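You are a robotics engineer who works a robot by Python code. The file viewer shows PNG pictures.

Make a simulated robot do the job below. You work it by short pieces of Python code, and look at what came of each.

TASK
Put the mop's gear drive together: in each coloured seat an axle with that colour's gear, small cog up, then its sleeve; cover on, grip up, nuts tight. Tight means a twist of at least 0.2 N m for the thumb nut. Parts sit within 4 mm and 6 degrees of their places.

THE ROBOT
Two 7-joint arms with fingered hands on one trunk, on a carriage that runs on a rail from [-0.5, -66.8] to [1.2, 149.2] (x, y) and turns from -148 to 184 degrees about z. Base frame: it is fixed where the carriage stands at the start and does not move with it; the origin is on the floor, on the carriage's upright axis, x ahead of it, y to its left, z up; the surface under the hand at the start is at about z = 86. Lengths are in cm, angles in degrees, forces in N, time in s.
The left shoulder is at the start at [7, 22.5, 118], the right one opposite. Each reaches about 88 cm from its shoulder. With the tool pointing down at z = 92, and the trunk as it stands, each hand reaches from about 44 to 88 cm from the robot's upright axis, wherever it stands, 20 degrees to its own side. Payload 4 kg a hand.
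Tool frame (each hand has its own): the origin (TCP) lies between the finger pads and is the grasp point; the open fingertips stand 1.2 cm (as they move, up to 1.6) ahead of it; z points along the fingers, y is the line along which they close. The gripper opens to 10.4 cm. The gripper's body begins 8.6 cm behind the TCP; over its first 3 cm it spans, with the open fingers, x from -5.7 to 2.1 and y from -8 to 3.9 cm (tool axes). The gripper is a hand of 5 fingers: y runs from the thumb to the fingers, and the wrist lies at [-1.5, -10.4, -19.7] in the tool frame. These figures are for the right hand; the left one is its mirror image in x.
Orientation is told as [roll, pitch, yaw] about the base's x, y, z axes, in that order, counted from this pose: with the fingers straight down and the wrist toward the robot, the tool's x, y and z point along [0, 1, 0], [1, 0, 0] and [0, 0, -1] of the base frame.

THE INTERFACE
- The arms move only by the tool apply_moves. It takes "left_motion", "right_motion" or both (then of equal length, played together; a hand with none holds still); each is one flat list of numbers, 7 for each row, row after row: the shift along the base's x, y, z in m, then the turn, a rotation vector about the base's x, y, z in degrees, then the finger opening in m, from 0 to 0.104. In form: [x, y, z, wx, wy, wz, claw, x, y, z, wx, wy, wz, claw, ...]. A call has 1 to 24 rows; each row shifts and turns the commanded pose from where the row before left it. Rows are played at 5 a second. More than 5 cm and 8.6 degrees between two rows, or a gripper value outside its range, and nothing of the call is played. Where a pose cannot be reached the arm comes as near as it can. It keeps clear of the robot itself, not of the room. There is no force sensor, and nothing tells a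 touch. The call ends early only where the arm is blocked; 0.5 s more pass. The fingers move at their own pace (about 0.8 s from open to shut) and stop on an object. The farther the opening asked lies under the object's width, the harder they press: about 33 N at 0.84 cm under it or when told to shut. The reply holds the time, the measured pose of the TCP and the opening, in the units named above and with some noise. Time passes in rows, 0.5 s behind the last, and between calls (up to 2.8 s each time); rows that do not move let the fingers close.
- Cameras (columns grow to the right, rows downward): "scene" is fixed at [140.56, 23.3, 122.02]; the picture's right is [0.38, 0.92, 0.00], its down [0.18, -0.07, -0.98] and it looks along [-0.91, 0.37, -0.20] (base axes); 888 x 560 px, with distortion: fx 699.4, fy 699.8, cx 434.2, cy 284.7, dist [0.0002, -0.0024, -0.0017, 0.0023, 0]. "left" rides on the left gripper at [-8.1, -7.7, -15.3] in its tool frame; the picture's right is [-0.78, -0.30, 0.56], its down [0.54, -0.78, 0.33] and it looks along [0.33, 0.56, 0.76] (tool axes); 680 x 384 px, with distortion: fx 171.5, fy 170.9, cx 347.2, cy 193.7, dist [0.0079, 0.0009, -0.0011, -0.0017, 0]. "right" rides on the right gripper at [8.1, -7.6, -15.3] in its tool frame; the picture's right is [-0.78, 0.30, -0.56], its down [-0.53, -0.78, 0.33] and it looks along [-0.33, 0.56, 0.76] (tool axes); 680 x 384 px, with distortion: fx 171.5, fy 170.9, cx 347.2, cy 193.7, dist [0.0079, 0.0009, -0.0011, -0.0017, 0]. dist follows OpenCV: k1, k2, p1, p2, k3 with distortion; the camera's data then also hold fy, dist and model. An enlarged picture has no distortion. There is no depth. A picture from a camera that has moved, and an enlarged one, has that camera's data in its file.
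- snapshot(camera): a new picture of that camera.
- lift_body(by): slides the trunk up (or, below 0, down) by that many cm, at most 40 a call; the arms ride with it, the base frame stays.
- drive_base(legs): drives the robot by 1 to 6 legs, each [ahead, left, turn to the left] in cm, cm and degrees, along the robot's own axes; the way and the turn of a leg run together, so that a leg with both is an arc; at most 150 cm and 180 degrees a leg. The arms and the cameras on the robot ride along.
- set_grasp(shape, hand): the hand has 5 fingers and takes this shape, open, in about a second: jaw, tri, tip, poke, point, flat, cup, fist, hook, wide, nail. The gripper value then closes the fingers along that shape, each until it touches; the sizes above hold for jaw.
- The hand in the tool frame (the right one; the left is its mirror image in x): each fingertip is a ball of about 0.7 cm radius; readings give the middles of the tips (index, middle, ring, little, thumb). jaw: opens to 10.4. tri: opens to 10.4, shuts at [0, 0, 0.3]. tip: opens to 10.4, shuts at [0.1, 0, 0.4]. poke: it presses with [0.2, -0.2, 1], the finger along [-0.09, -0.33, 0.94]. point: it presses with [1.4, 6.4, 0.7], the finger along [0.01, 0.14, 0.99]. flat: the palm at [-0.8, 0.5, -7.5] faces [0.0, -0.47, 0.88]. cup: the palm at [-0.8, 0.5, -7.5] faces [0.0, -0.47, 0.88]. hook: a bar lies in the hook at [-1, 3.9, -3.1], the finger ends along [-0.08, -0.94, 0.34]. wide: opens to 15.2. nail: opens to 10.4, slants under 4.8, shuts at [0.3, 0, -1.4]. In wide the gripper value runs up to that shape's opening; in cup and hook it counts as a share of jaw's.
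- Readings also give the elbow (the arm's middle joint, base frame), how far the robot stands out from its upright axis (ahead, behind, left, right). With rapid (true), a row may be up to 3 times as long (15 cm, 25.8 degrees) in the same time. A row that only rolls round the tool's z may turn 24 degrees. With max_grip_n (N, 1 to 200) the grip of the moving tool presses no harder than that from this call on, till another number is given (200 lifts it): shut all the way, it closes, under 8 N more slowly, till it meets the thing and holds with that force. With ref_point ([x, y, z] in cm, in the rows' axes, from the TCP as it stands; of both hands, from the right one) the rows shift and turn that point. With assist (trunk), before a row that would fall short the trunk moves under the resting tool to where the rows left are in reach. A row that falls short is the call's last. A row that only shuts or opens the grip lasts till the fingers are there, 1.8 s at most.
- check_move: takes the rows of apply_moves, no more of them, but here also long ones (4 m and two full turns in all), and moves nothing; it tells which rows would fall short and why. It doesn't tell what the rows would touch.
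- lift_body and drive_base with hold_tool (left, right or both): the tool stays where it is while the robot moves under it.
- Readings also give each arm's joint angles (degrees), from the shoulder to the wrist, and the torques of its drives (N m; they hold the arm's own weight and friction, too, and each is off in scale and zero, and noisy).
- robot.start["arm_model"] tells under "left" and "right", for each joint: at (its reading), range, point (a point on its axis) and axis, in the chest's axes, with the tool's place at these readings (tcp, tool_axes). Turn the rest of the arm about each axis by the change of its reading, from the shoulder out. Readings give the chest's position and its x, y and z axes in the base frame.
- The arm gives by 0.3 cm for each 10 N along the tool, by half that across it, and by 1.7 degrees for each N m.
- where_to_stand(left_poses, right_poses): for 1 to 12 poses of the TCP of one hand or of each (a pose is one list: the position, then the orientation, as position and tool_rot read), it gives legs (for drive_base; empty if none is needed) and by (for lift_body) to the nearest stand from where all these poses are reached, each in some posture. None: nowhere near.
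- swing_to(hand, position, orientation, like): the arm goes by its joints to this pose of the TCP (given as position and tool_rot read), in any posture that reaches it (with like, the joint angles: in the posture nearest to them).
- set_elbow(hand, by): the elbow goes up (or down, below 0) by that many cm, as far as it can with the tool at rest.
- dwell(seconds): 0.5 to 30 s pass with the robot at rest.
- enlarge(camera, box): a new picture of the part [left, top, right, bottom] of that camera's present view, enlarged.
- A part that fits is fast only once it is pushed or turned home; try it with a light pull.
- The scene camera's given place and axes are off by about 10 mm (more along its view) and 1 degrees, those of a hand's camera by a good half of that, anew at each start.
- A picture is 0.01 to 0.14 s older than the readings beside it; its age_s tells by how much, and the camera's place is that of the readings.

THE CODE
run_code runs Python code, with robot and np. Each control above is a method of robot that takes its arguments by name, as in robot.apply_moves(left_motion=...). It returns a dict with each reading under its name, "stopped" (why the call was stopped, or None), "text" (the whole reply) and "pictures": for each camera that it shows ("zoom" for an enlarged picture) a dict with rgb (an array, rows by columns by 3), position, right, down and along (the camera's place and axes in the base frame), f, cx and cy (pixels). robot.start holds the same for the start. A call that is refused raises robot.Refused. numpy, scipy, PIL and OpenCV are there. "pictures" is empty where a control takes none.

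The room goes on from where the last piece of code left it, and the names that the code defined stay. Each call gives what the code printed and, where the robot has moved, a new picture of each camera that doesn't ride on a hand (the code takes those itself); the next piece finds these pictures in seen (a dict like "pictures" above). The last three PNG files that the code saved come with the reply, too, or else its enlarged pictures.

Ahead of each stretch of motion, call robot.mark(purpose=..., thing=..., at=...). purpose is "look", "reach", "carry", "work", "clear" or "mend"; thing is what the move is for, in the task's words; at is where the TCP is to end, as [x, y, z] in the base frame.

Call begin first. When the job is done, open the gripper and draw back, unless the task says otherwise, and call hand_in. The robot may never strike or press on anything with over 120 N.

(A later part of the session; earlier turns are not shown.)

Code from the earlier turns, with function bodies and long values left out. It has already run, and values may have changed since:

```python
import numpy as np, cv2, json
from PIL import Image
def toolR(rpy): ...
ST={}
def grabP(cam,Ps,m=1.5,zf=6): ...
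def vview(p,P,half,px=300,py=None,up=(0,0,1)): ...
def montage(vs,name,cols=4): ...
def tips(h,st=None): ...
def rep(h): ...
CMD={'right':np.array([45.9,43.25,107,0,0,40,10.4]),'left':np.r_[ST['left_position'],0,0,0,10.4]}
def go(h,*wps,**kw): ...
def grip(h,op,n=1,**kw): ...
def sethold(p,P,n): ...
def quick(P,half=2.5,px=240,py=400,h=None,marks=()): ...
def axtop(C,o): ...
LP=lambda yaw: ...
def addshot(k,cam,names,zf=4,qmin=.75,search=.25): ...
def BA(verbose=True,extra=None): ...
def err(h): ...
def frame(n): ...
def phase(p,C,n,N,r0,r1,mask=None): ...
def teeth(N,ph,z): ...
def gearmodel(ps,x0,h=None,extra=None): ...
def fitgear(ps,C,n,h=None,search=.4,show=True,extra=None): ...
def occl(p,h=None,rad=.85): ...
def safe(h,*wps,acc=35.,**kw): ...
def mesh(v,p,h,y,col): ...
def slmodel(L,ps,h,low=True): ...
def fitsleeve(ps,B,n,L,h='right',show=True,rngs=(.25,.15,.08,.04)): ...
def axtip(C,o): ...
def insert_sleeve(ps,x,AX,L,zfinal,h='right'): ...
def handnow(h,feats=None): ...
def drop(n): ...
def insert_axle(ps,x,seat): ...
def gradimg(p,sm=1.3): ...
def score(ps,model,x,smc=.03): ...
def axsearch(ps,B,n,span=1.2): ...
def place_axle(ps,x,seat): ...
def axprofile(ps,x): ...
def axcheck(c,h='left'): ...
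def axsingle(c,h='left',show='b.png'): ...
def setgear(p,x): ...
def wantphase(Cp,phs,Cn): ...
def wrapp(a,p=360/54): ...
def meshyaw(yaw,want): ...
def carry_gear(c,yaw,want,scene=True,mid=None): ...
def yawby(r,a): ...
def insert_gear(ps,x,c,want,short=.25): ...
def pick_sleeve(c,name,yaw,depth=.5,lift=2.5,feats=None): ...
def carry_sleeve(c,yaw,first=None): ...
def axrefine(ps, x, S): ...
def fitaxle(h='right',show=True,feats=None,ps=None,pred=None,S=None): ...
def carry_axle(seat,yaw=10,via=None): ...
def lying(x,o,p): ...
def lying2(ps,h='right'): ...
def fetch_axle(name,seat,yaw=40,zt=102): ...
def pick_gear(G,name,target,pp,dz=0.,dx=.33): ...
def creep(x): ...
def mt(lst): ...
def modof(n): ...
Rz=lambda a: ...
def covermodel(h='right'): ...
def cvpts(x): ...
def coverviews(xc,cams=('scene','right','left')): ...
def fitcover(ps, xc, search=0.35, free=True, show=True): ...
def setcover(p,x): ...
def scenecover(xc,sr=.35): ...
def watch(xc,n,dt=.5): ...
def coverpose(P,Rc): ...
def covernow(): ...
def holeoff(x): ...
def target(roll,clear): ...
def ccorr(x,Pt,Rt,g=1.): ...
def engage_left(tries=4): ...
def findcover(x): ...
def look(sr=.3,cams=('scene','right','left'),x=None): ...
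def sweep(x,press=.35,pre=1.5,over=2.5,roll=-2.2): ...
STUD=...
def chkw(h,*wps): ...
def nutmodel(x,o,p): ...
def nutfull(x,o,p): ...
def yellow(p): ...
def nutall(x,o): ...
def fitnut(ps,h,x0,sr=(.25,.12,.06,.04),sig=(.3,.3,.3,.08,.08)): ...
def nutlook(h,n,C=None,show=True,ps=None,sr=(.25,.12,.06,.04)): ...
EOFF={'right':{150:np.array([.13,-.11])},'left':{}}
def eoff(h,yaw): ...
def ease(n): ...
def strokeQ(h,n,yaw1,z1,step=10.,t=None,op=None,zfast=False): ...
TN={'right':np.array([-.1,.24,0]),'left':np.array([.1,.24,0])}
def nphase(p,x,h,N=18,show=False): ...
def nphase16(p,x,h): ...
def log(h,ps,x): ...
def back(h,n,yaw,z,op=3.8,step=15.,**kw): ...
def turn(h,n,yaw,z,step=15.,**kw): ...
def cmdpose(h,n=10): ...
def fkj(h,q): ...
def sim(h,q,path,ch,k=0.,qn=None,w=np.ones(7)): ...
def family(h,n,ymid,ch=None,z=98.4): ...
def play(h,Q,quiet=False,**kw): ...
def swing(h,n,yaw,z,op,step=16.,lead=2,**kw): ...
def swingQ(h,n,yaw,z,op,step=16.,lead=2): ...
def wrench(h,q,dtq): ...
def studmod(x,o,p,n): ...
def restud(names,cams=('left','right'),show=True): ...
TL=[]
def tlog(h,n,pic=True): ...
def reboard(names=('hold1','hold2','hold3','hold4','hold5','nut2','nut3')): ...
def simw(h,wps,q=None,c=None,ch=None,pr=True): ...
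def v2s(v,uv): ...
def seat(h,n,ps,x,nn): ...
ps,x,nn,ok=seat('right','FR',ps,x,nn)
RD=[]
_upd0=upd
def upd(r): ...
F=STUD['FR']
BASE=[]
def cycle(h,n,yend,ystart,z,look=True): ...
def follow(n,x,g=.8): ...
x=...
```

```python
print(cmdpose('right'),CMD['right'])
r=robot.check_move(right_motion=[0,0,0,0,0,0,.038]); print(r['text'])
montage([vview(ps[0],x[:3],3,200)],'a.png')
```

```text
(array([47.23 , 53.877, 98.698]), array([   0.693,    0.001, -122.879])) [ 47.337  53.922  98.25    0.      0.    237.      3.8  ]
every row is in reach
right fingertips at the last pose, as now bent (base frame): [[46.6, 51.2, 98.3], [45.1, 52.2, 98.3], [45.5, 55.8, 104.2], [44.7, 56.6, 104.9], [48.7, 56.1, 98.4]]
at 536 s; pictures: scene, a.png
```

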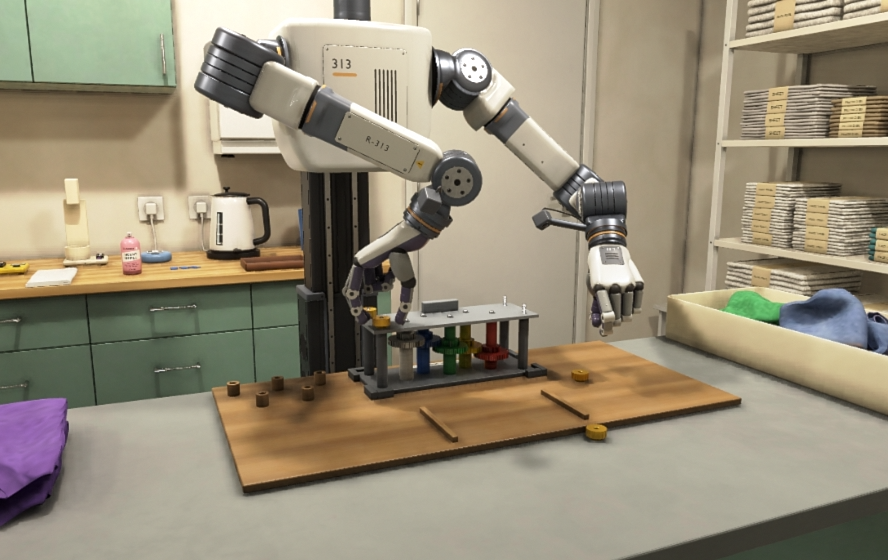

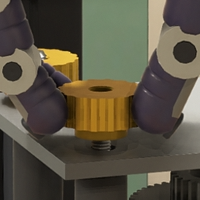

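```python
def sync(h):
    p,r=cmdpose(h,8); d=p-CMD[h][:3]; CMD[h][:3]=p; return d
sync('right')
EOFF['right']={-20:np.array([.07,-.06]),60:np.array([.11,-.09]),150:np.array([.1,-.06]),237:np.array([.13,.07])}
go('right',(CMD['right'][:3]+[0,0,-.36],None,None,4),quiet=True)
swing('right','FR',55,98.33,0,lead=0,max_grip_n=14); print('sync',sync('right').round(2)); d=tlog('right','FR')
for yw in (40,25,15,5):
    swing('right','FR',yw,98.33,0,step=10,lead=0,quiet=True); d=tlog('right','FR')
    print('   lag %.1f'%((d['ph']-TL[-2]['ph']-(yw-TL[-2]['cmd'][5])+4)%22.5-4))
    if np.linalg.norm(d['x'][:2]-F[:2])>.22 or d['op']<1.1: break
montage([vview(t['ps'][1],t['x'][:3],3,400) for t in TL[-4:]]+[vview(t['ps'][0],t['x'][:3],3,400) for t in TL[-4:]],'a.png')
```

```text
right t 540.5 14 rows p [46.8, 53.93, 98.34] err [-0.01  0.05  0.01] rot [0.3, -0.3, 55.3] open 1.70 q [75, 48, -106, 114, 52, -35, 27] cz 136.2
sync [-0.01  0.02 -0.02]
yaw 55 err 0.3 op 1.7 tq [13.58, 3.73, 6.45, 1.18, -0.11, 0.21, -0.04] tips [[0.84, 1.32], [-0.93, 1.69], [-0.11, -1.56]] ph -9.8 nut [ 0.1   0.05 -0.21] tool [-0.36  0.23] hc [ 0.01  0.05 -0.01]
yaw 40 err 0.0 op 1.82 tq [12.74, 3.66, 5.99, 1.89, -0.21, -0.05, -0.01] tips [[0.84, 1.32], [-0.93, 1.69], [-0.01, -1.67]] ph -4.5 nut [ 0.07  0.01 -0.22] tool [-0.34  0.17] hc [ 0.06  0.1  -0.06]
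   lag -2.2
yaw 25 err 0.4 op 1.83 tq [13.23, 4.1, 6.11, 2.09, -0.38, -0.4, -0.07] tips [[0.84, 1.32], [-1.02, 1.69], [-0.01, -1.67]] ph 2.8 nut [ 0.04  0.   -0.22] tool [-0.36  0.2 ] hc [ 0.04  0.13 -0.03]
   lag -0.3
yaw 15 err 0.3 op 1.83 tq [12.17, 4.97, 5.42, 2.02, -0.43, -0.98, -0.07] tips [[0.84, 1.32], [-1.02, 1.69], [-0.01, -1.67]] ph -6.0 nut [ 0.04  0.   -0.23] tool [-0.36  0.2 ] hc [ 0.06  0.14 -0.05]
   lag 1.2
yaw 5 err 0.2 op 1.85 tq [13.07, 4.14, 5.15, 2.17, -0.35, -0.93, 0.01] tips [[0.89, 1.17], [-0.89, 1.71], [-0.12, -1.63]] ph 9.5 nut [ 0.04 -0.   -0.23] tool [-0.42  0.2 ] hc [ 0.1   0.21 -0.06]
   lag 3.0
at 544 s; pictures: scene, a.png
```

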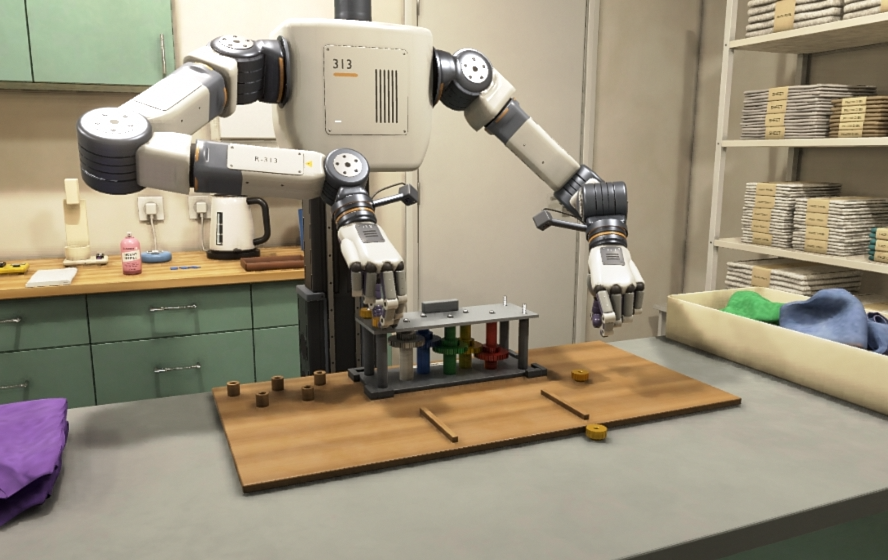

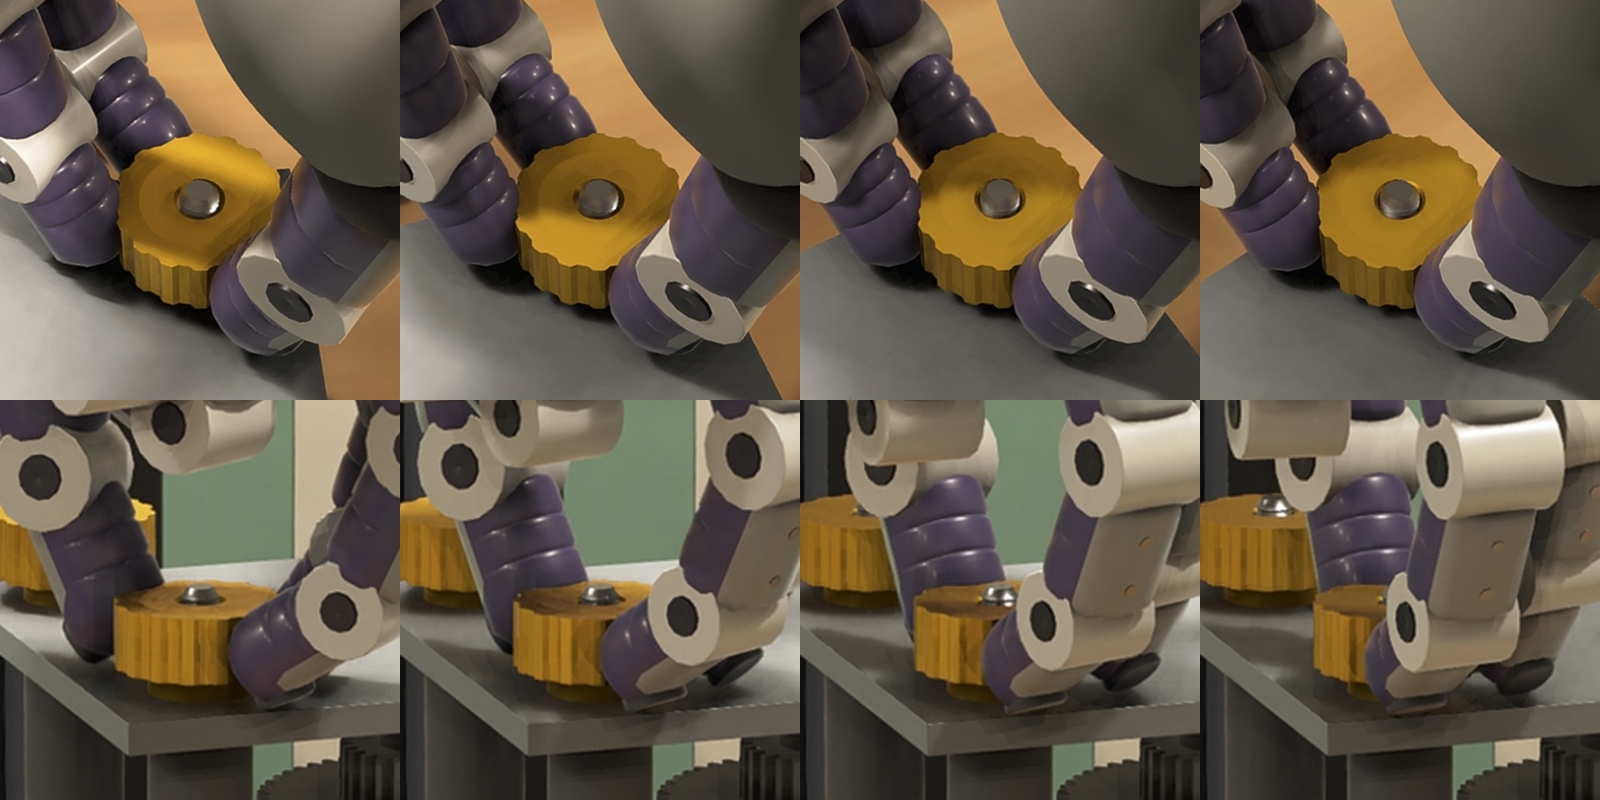

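```python
TN['right']=np.array([-.38,.2,0]); STUD['FR'][:2]+=[.04,0]; F=STUD['FR']
for yw in (-3,-10,-17,-24,-31):
    swing('right','FR',yw,98.33,0,step=10,lead=0,quiet=True); d=tlog('right','FR')
    print('   lag %.1f'%((d['ph']-TL[-2]['ph']-(yw-TL[-2]['cmd'][5])+6)%22.5-6),'sync',sync('right').round(2))
    if np.linalg.norm(d['x'][:2]-F[:2])>.25 or d['op']<1.1 or d['it'][0]<-.8: break
montage([vview(t['ps'][1],t['x'][:3],3,320) for t in TL[-5:]]+[vview(t['ps'][0],t['x'][:3],3,320) for t in TL[-5:]],'a.png',5)
print(BASE)
```

```text
yaw -3 err 0.4 op 1.71 tq [12.54, 3.59, 5.31, 2.67, -0.5, -0.78, 0.0] tips [[0.89, 1.17], [-0.89, 1.71], [-0.25, -1.54]] ph 7.7 nut [-0.02  0.   -0.23] tool [-0.52  0.19] hc [ 0.07  0.08 -0.04]
   lag 6.1 sync [ 0.01 -0.04 -0.02]
yaw -10 err 0.3 op 1.49 tq [11.85, 1.64, 4.3, 2.96, -0.01, -0.37, 0.06] tips [[0.85, 1.15], [-0.75, 1.82], [-0.21, -1.68]] ph 4.0 nut [-0.04  0.   -0.23] tool [-0.49  0.2 ] hc [ 0.05  0.04 -0.03]
   lag 3.3 sync [ 0.02  0.03 -0.01]
yaw -17 err 0.6 op 1.72 tq [12.02, 1.94, 4.7, 3.42, -0.11, -0.72, 0.02] tips [[0.91, 1.18], [-0.91, 1.78], [-0.1, -1.67]] ph -3.3 nut [-0.06 -0.02 -0.2 ] tool [-0.5   0.25] hc [-0.    0.05 -0.  ]
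   lag -0.2 sync [-0.01  0.    0.04]
yaw -24 err 0.3 op 1.79 tq [11.25, 2.95, 4.13, 3.63, 0.23, -0.92, -0.06] tips [[0.84, 1.12], [-0.88, 1.64], [0.49, -1.31]] ph -6.6 nut [-0.15 -0.03 -0.16] tool [-0.7   0.16] hc [ 0.08  0.18 -0.01]
   lag 3.7 sync [-0.01 -0.02 -0.  ]
yaw -31 err 0.3 op 1.74 tq [12.6, 2.38, 4.02, 3.06, 0.38, -1.29, -0.07] tips [[0.93, 0.89], [-0.79, 1.69], [0.16, -1.44]] ph -6.2 nut [-0.05 -0.16 -0.4 ] tool [-0.88  0.3 ] hc [0.19 0.26 0.01]
   lag 7.4 sync [0.03 0.01 0.  ]
[('right', 'FR', -29, [12.39, 0.54, 4.76, 4.27, -0.21, -0.12, 0.07]), ('right', 'FR', -29, [11.49, 0.74, 4.32, 3.7, 0.19, -0.4, -0.02]), ('right', 'FR', -24, [11.93, 0.91, 4.31, 3.56, 0.02, -0.18, 0.02]), ('right', 'FR', -12, [11.53, 1.02, 4.84, 4.41, 0.07, 0.03, 0.0]), ('right', 'FR', 0, [12.28, 1.8, 4.67, 3.92, -0.09, -0.09, -0.08])]
at 548 s; pictures: scene, a.png
```

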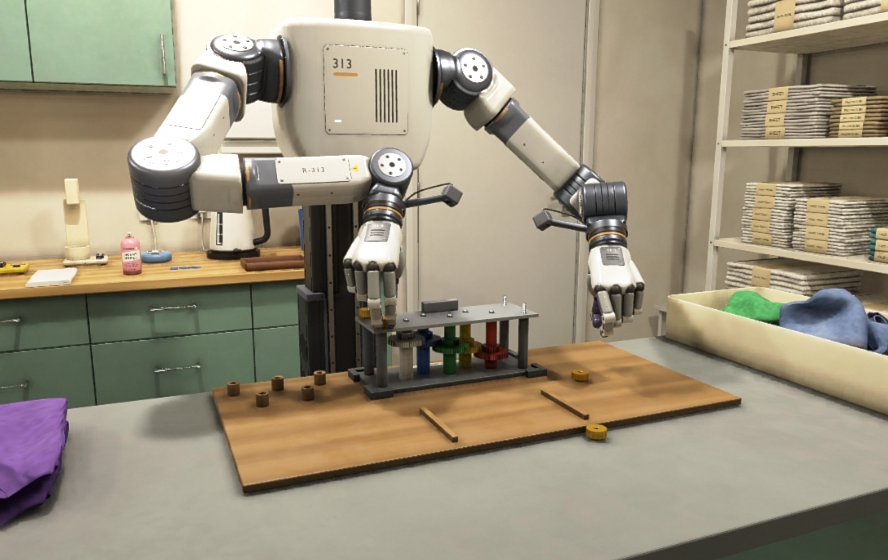

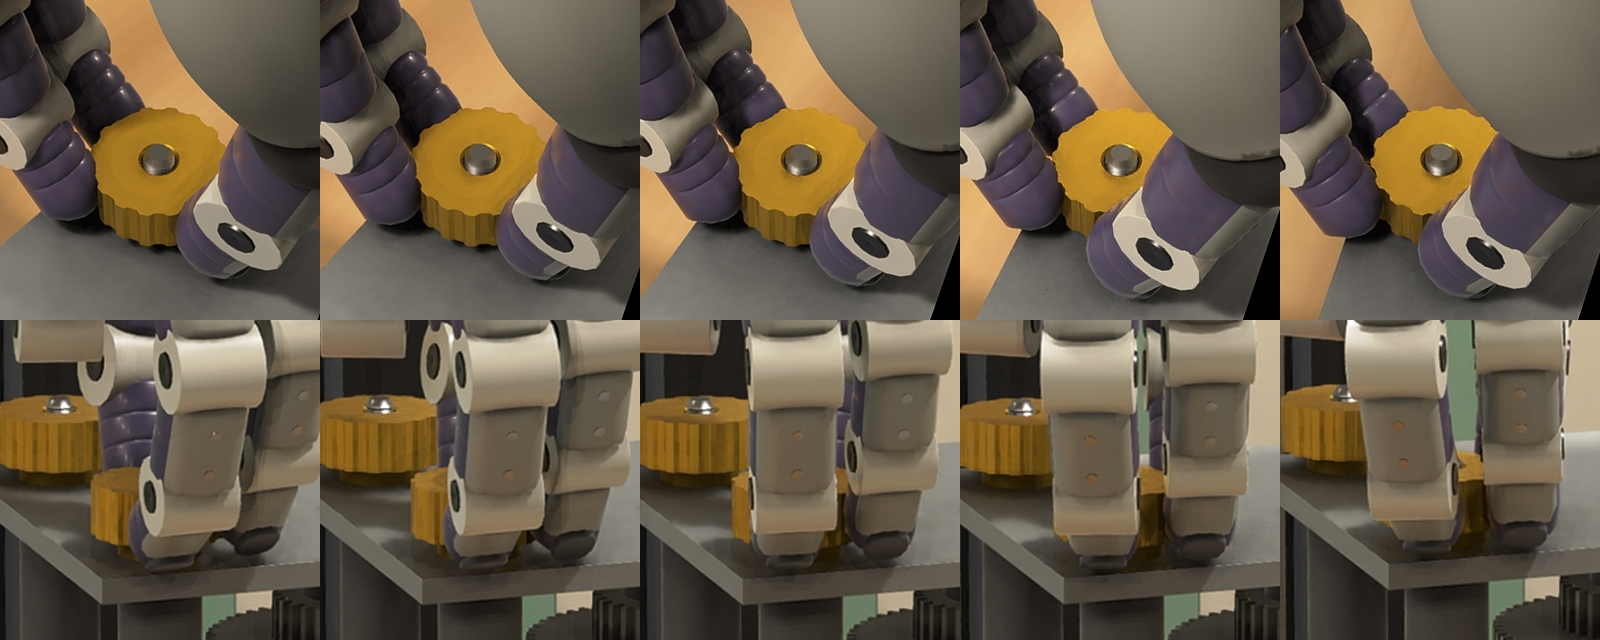

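```python
TN['right']=np.array([-.02,.18,0]); STUD['FR'][:2]=[47.15,53.87]; F=STUD['FR']
swing('right','FR',48,98.33,3.8,lead=0,step=14); print('sync',sync('right').round(2)); d=tlog('right','FR')
e=(toolR([0,0,48])@np.r_[d['it'][:2]-TN['right'][:2],0])[:2]; print('centring error',e.round(2))
montage([vview(p,d['x'][:3],3,500) for p in d['ps']],'a.png')
```

```text
right t 550.9 8 rows p [46.88, 53.78, 98.31] err [-0.03 -0.06 -0.02] rot [0.1, 0.0, 48.4] open 3.96 q [71, 48, -102, 116, 44, -41, 37] cz 136.3
sync [-0.04 -0.    0.01]
yaw 48 err 0.4 op 3.96 tq [13.65, 2.42, 5.74, 2.48, -0.12, 0.56, 0.03] tips [[0.89, 2.57], [-0.79, 2.61], [0.01, -2.65]] ph -5.8 nut [ 0.01 -0.   -0.2 ] tool [-0.13  0.25] hc [ 0.03 -0.06 -0.04]
centring error [ 0.13 -0.03]
at 551 s; pictures: scene, a.png
```

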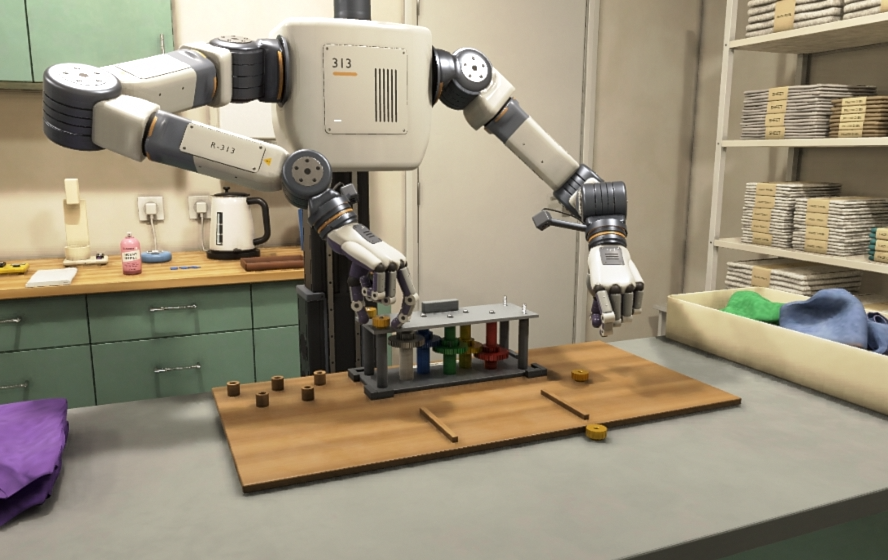

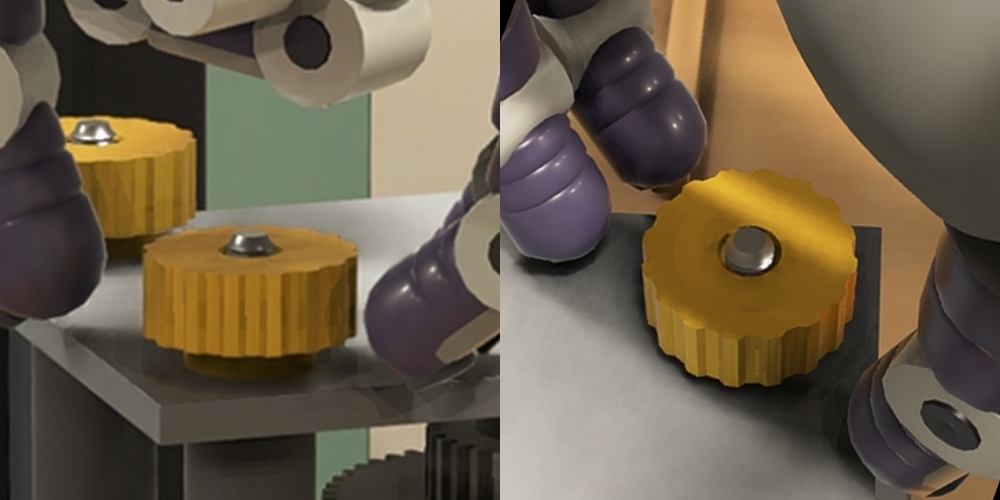

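```python
EOFF['right']={-20:np.array([.02,.0]),60:np.array([.0,-.04]),150:np.array([.1,-.06]),237:np.array([.13,.07])}
def mz(h,d,base):
    # twist on the nut from the drive torques: a force at the nut and a twist about z, small tilting moments
    p,Rm,J,el=fkj(h,d['q']); J=J.copy(); J[:3]/=100; r=Rm@np.array([d['it'][0],d['it'][1],.4])/100
    Jn=np.r_[J[:3]+np.cross(J[3:].T,r).T,J[3:]]; sg=np.array([.7,.6,.4,.4,.2,.17,.05])
    A=np.r_[Jn.T/sg[:,None],np.c_[np.zeros((2,3)),np.eye(2)/.06,np.zeros((2,1))]]; b=np.r_[(d['tq']-base)/sg,0,0]
    w=np.linalg.lstsq(A,b,rcond=None)[0]; return w,Rm.T@w[:3]
def baseFR(y): 
    K={-28:[11.9,.7,4.45,3.85,0,-.2,.03],0:[11.9,1.6,4.7,4.0,-.05,-.05,.03],25:[11.7,2.3,5.0,3.7,.1,.2,.03],50:[12.0,2.4,5.3,3.0,.25,.45,.03]}
    return np.array([np.interp(y,sorted(K),[K[k][j] for k in sorted(K)]) for j in range(7)])
def tstep(h,n,yw,op,base,z=98.33):
    swing(h,n,yw,z,op,step=10,lead=0,quiet=True); d=tlog(h,n); w,ft=mz(h,d,base(yw))
    print('   lag %.1f'%((d['ph']-TL[-2]['ph']-(yw-TL[-2]['cmd'][5])+6)%22.5-6),'F tool',ft.round(1),'twist %.2f'%-w[5]); sync(h); return d
go('right',(CMD['right'][:3]+[.11,-.02,0],None,None,3),quiet=True)
grip('right',1.3,max_grip_n=200,quiet=True); d=tlog('right','FR'); print(mz('right',d,baseFR(48)))
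for yw in (40,32,24):
    d=tstep('right','FR',yw,1.3,baseFR)
    if np.linalg.norm(d['x'][:2]-F[:2])>.2 or d['op']<1.15 or abs(d['it'][0])>.6: break
montage([vview(t['ps'][1],t['x'][:3],3,400) for t in TL[-4:]]+[vview(t['ps'][0],t['x'][:3],3,400) for t in TL[-4:]],'a.png')
```

```text
yaw 48 err 0.3 op 1.96 tq [14.61, 2.57, 7.06, 2.53, -0.23, 0.89, 0.03] tips [[0.77, 1.58], [-0.75, 1.57], [-0.03, -1.58]] ph -5.9 nut [ 0.01  0.01 -0.22] tool [-0.03  0.26] hc [-0.01 -0.11 -0.08]
(array([ 2.815,  0.578,  2.732,  0.006,  0.001, -0.007]), array([-1.715,  2.305, -2.733]))
yaw 40 err 0.2 op 1.82 tq [14.27, 3.46, 7.57, 1.63, -0.69, 0.23, 0.08] tips [[0.86, 1.49], [-0.91, 1.66], [-0.2, -1.59]] ph -6.1 nut [ 0.04  0.02 -0.23] tool [-0.08  0.24] hc [-0.05 -0.   -0.02]
   lag 7.8 F tool [-3.6  3.  -2.4] twist 0.16
yaw 32 err 0.6 op 1.84 tq [14.75, 3.91, 7.39, 1.48, -1.07, 0.01, 0.12] tips [[0.86, 1.49], [-0.89, 1.72], [-0.33, -1.66]] ph -8.8 nut [ 0.05  0.01 -0.23] tool [-0.15  0.25] hc [-0.07  0.05 -0.01]
   lag 5.3 F tool [-4.   4.2 -1.9] twist 0.21
yaw 24 err 0.8 op 1.82 tq [14.61, 4.21, 6.39, 2.05, -0.59, -0.11, 0.1] tips [[0.86, 1.49], [-0.89, 1.72], [-0.33, -1.66]] ph 8.8 nut [ 0.03  0.01 -0.23] tool [-0.13  0.25] hc [-0.08  0.05  0.01]
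   lag 3.0 F tool [-3.1  2.6 -1.7] twist 0.16
at 555 s; pictures: scene, a.png
```

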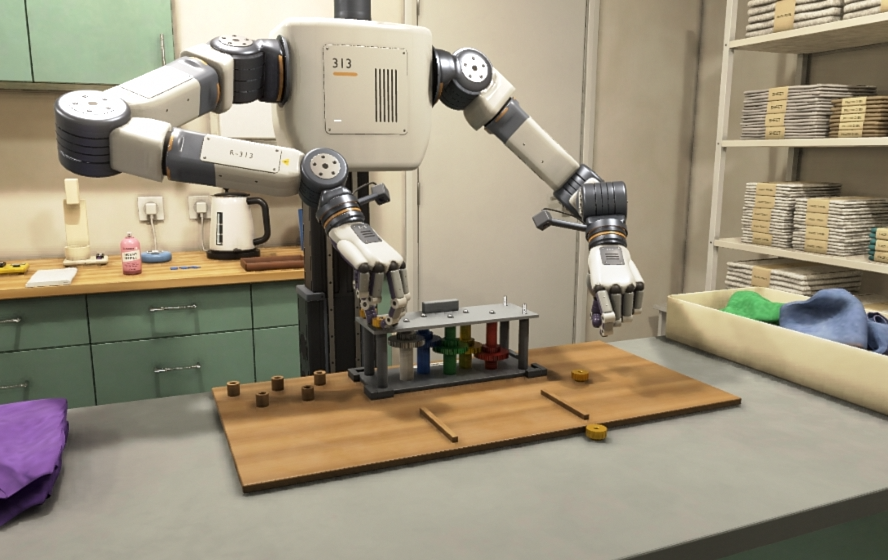

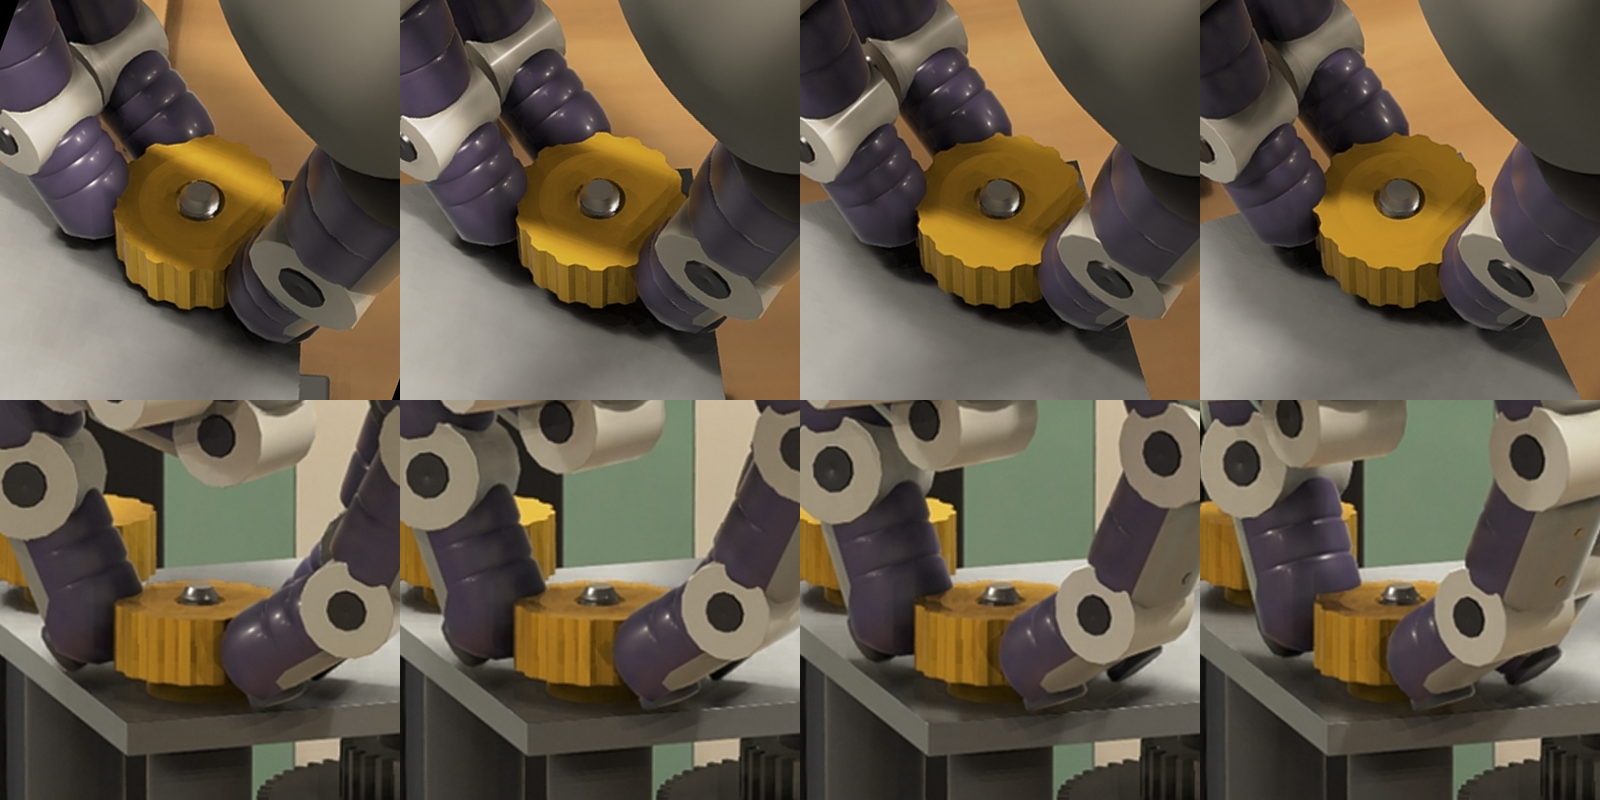

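```python
grip('right',.95,quiet=True); d=tlog('right','FR'); w,ft=mz('right',d,baseFR(24)); print('   F',ft.round(1),'twist %.2f'%-w[5])
for yw in (16,8,0,-8):
    if np.linalg.norm(d['x'][:2]-F[:2])>.2 or d['op']<1.15 or abs(d['it'][0])>.55: break
    d=tstep('right','FR',yw,.95,baseFR)
montage([vview(t['ps'][1],t['x'][:3],3,400) for t in TL[-4:]]+[vview(t['ps'][0],t['x'][:3],3,400) for t in TL[-4:]],'a.png')
```

```text
yaw 24 err 0.7 op 1.65 tq [12.57, 3.64, 6.63, 3.02, -0.3, 0.2, 0.25] tips [[0.95, 1.66], [-0.8, 1.68], [-0.05, -1.56]] ph 6.2 nut [ 0.01  0.04 -0.25] tool [-0.04  0.24] hc [-0.05 -0.01 -0.05]
   F [-1.1  1.6 -2. ] twist 0.27
yaw 16 err 0.3 op 1.6 tq [12.6, 1.09, 6.2, 3.9, -0.42, 0.66, 0.35] tips [[0.99, 1.59], [-0.95, 1.32], [0.01, -1.51]] ph 2.9 nut [-0.02  0.03 -0.24] tool [0.28 0.26] hc [-0.   -0.3  -0.03]
   lag 4.7 F tool [ 2.3  3.1 -0.5] twist 0.23
yaw 8 err 0.4 op 1.64 tq [13.08, 0.79, 7.01, 3.38, -0.78, 0.62, 0.35] tips [[0.99, 1.59], [-0.95, 1.32], [0.01, -1.51]] ph 3.2 nut [-0.02  0.06 -0.24] tool [0.22 0.29] hc [-0.08 -0.21 -0.02]
   lag 8.3 F tool [ 2.6  4.8 -0.5] twist 0.20
yaw 0 err 0.3 op 1.64 tq [12.61, 2.25, 5.89, 3.33, -0.72, 0.46, 0.25] tips [[1.2, 1.37], [-0.87, 1.45], [0.38, -1.55]] ph 3.4 nut [-0.    0.05 -0.24] tool [0.12 0.32] hc [-0.12 -0.11 -0.02]
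   lag 8.2 F tool [1.9 3.9 0.9] twist 0.12
yaw -8 err 0.5 op 1.74 tq [13.25, 4.0, 5.24, 1.67, -0.66, -1.0, 0.08] tips [[0.77, 1.47], [-1.18, 1.57], [-0.09, -1.58]] ph 3.0 nut [-0.    0.02 -0.22] tool [-0.22  0.31] hc [-0.09  0.22  0.01]
   lag 7.7 F tool [-3.2  4.2  0.8] twist 0.16
at 560 s; pictures: scene, a.png
```

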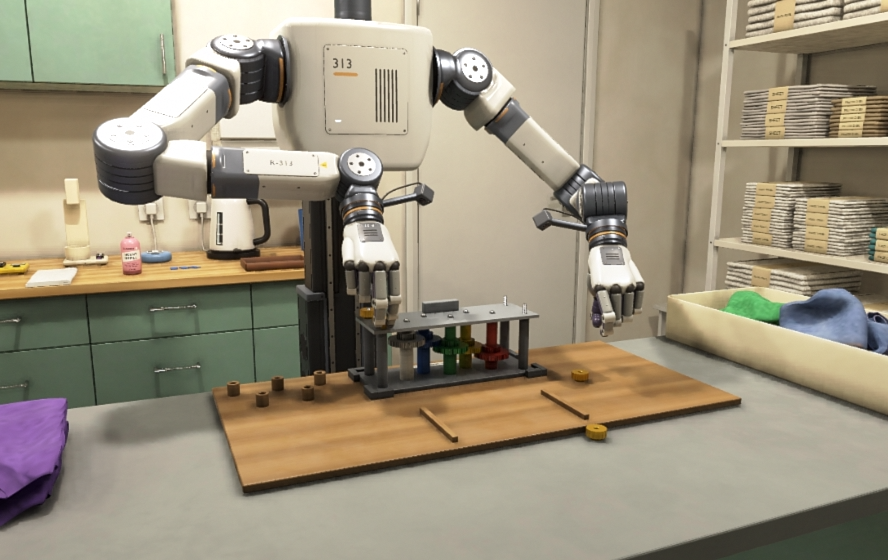

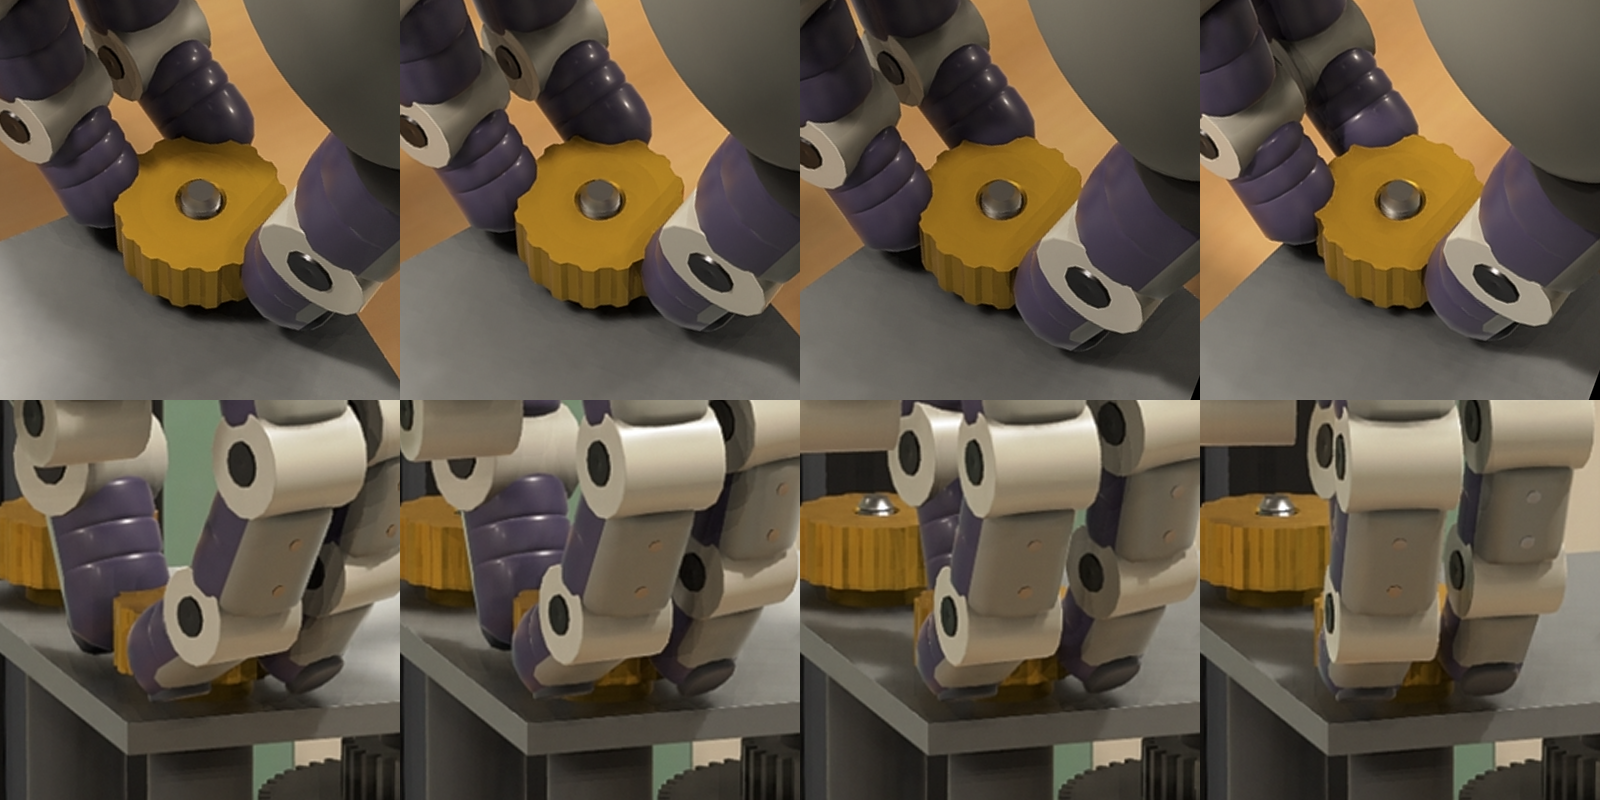

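```python
grip('right',.6,quiet=True); d=tlog('right','FR'); w,ft=mz('right',d,baseFR(-8)); print('   F',ft.round(1),'twist %.2f'%-w[5])
for yw in (-15,-22,-29):
    if np.linalg.norm(d['x'][:2]-F[:2])>.25 or d['op']<1.0 or abs(d['it'][0])>.65: break
    d=tstep('right','FR',yw,.6,baseFR)
montage([vview(t['ps'][1],t['x'][:3],3,400) for t in TL[-4:]]+[vview(t['ps'][0],t['x'][:3],3,400) for t in TL[-4:]],'a.png')
```

```text
yaw -8 err 0.6 op 1.71 tq [13.06, 4.45, 4.81, 2.16, -0.33, -1.08, 0.03] tips [[0.61, 1.55], [-0.97, 1.67], [-0.09, -1.58]] ph 2.6 nut [-0.01  0.02 -0.23] tool [-0.19  0.28] hc [-0.08  0.21  0.04]
   F [-4.1  2.5  0.2] twist 0.15
yaw -15 err 0.6 op 1.58 tq [12.73, 3.5, 4.69, 2.23, -0.54, -1.04, 0.17] tips [[0.87, 1.5], [-0.76, 1.68], [-0.35, -1.45]] ph 2.4 nut [-0.05  0.02 -0.24] tool [-0.2   0.25] hc [-0.06  0.21  0.01]
   lag 6.7 F tool [-2.8  3.1  0.5] twist 0.26
yaw -22 err 0.7 op 1.61 tq [13.1, 1.86, 4.87, 2.38, -0.42, -0.38, 0.13] tips [[0.69, 1.46], [-0.62, 1.69], [-0.35, -1.65]] ph 2.7 nut [-0.03 -0.03 -0.25] tool [-0.04  0.2 ] hc [-0.02  0.    0.04]
   lag 7.4 F tool [0.1 3.4 1.4] twist 0.09
yaw -29 err 0.3 op 1.34 tq [9.81, 0.12, 2.92, 3.57, 1.18, -0.32, -0.18] tips [[0.49, 0.07], [-0.92, 0.08], [1.42, 1.5]] ph 5.0 nut [-0.08  0.13 -0.12] tool [ 0.01 -0.22] hc [ 0.28 -0.09  0.21]
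   lag 9.3 F tool [-1.8 -2.7  3.3] twist -0.08
at 563 s; pictures: scene, a.png
```

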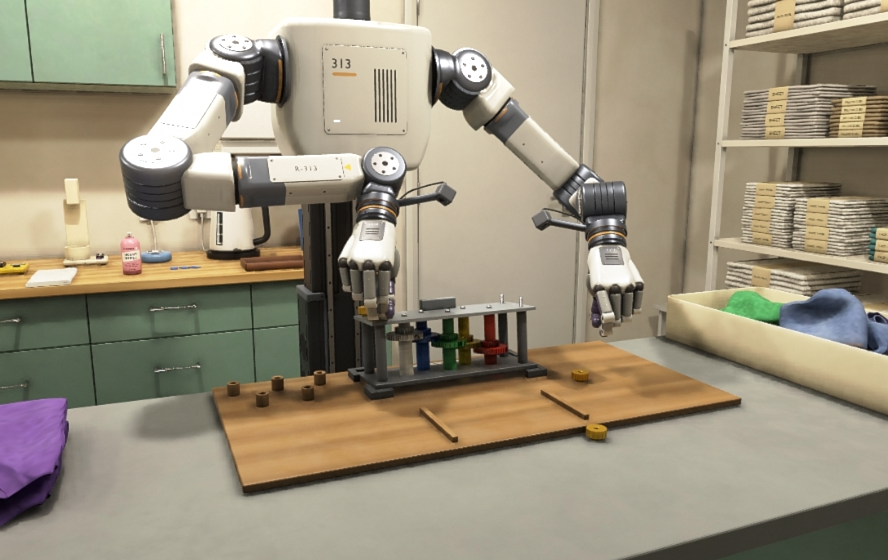

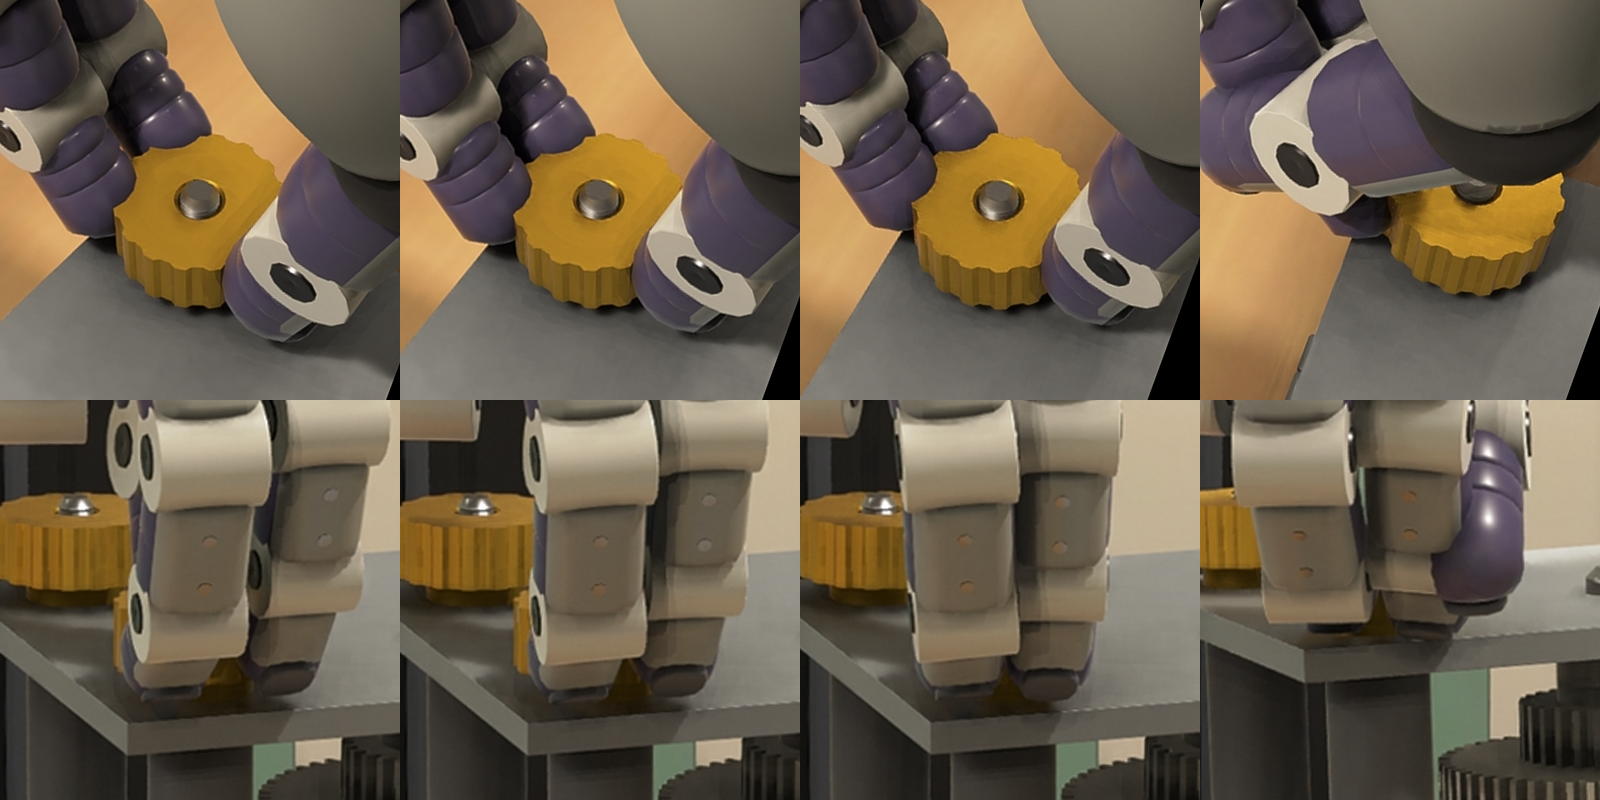

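```python
p=grabP('scene',[[44,52,87],[44,80,99]],5); Image.fromarray(vview(p,np.array([44,65,94.]),18,1400,850)['rgb']).save('a.png')
p=grabP('left',[[44,78,88],[44,78,99],[46,54,99]],5,2); Image.fromarray(p['rgb']).save('b.png')
p=grabP('right',[[46,54,98.5]],5,4); Image.fromarray(vview(p,np.array([46.5,54,98.5]),6,800)['rgb']).save('c.png')
print(ST['right_fingertips']); print(tips('right').round(2)); rep('right'); print(CMD['right'])
```

```text
[[0.49, 0.07, -0.2], [-0.92, 0.08, -0.31], [-2.61, -0.38, -6.58], [-3.64, -0.52, -7.04], [1.42, 1.5, -1.21]]
[[ 47.63  54.13  98.67]
 [ 46.96  52.88  98.78]
 [ 45.7   51.61 105.03]
 [ 45.08  50.77 105.49]
 [ 49.32  54.25  99.7 ]]
right t 563.0 p [47.33, 53.73, 98.47] rot [0.3, -0.3, -28.7] open 1.34 q [54, 29, -85, 115, 21, -105, 108] chest [0.64, 62.76, 136.24] stop None
[ 46.862  53.895  98.284   0.      0.    -29.      0.6  ]
at 563 s; pictures: a.png, b.png, c.png
```

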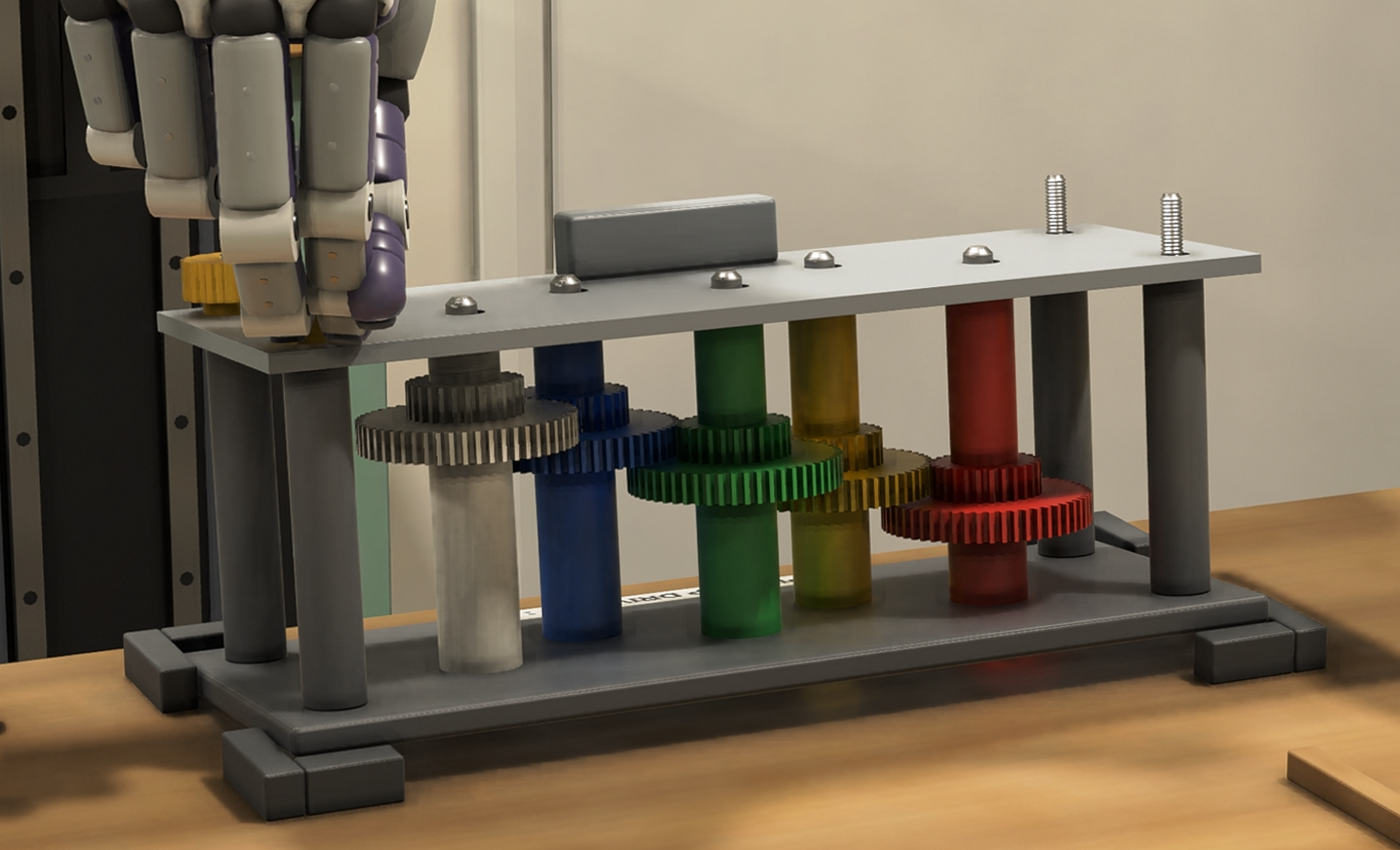

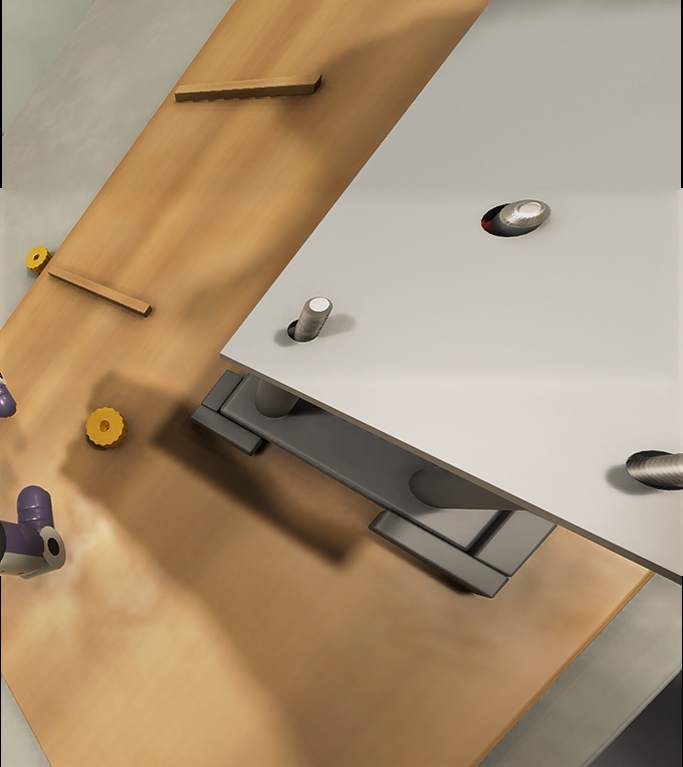

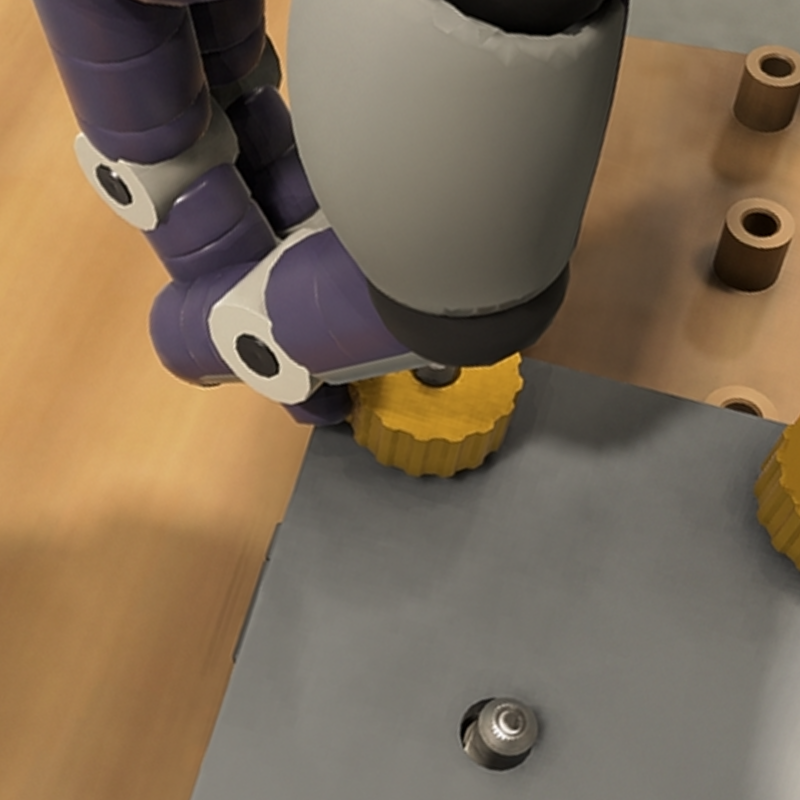

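```python
robot.mark(purpose='mend',thing='gear drive housing',at=[48.8,53.9,98.0])
sync('right'); print(CMD['right'])
go('right',(CMD['right'][:3]+[1.3,0,-.15],None,None,1.2))
print(ST['right_fingertips'],ST['right_joint torques'])
p=grabP('scene',[[44,52,87],[44,80,99]],5); Image.fromarray(vview(p,np.array([44,65,94.]),18,1400,850)['rgb']).save('a.png')
p=grabP('right',[[46,54,98.5]],5,4); Image.fromarray(vview(p,np.array([46.5,54,98.5]),6,600)['rgb']).save('c.png')
```

```text
[ 46.862  53.895  98.284   0.      0.    -29.      0.6  ]
right t 565.1 7 rows p [49.06, 54.48, 98.84] err [0.9  0.58 0.71] rot [0.8, -0.1, -29.1] open 0.75 q [55, 28, -84, 112, 22, -104, 107] cz 136.3
[[0.85, 1.07, 0.39], [-0.87, 1.11, 0.45], [-2.44, -0.66, -5.43], [-3.58, -0.88, -6.25], [0.11, -1.03, 0.2]] [4.61, 5.86, -1.69, 2.73, 3.27, -2.58, -0.87]
at 565 s; pictures: scene, a.png, c.png
```

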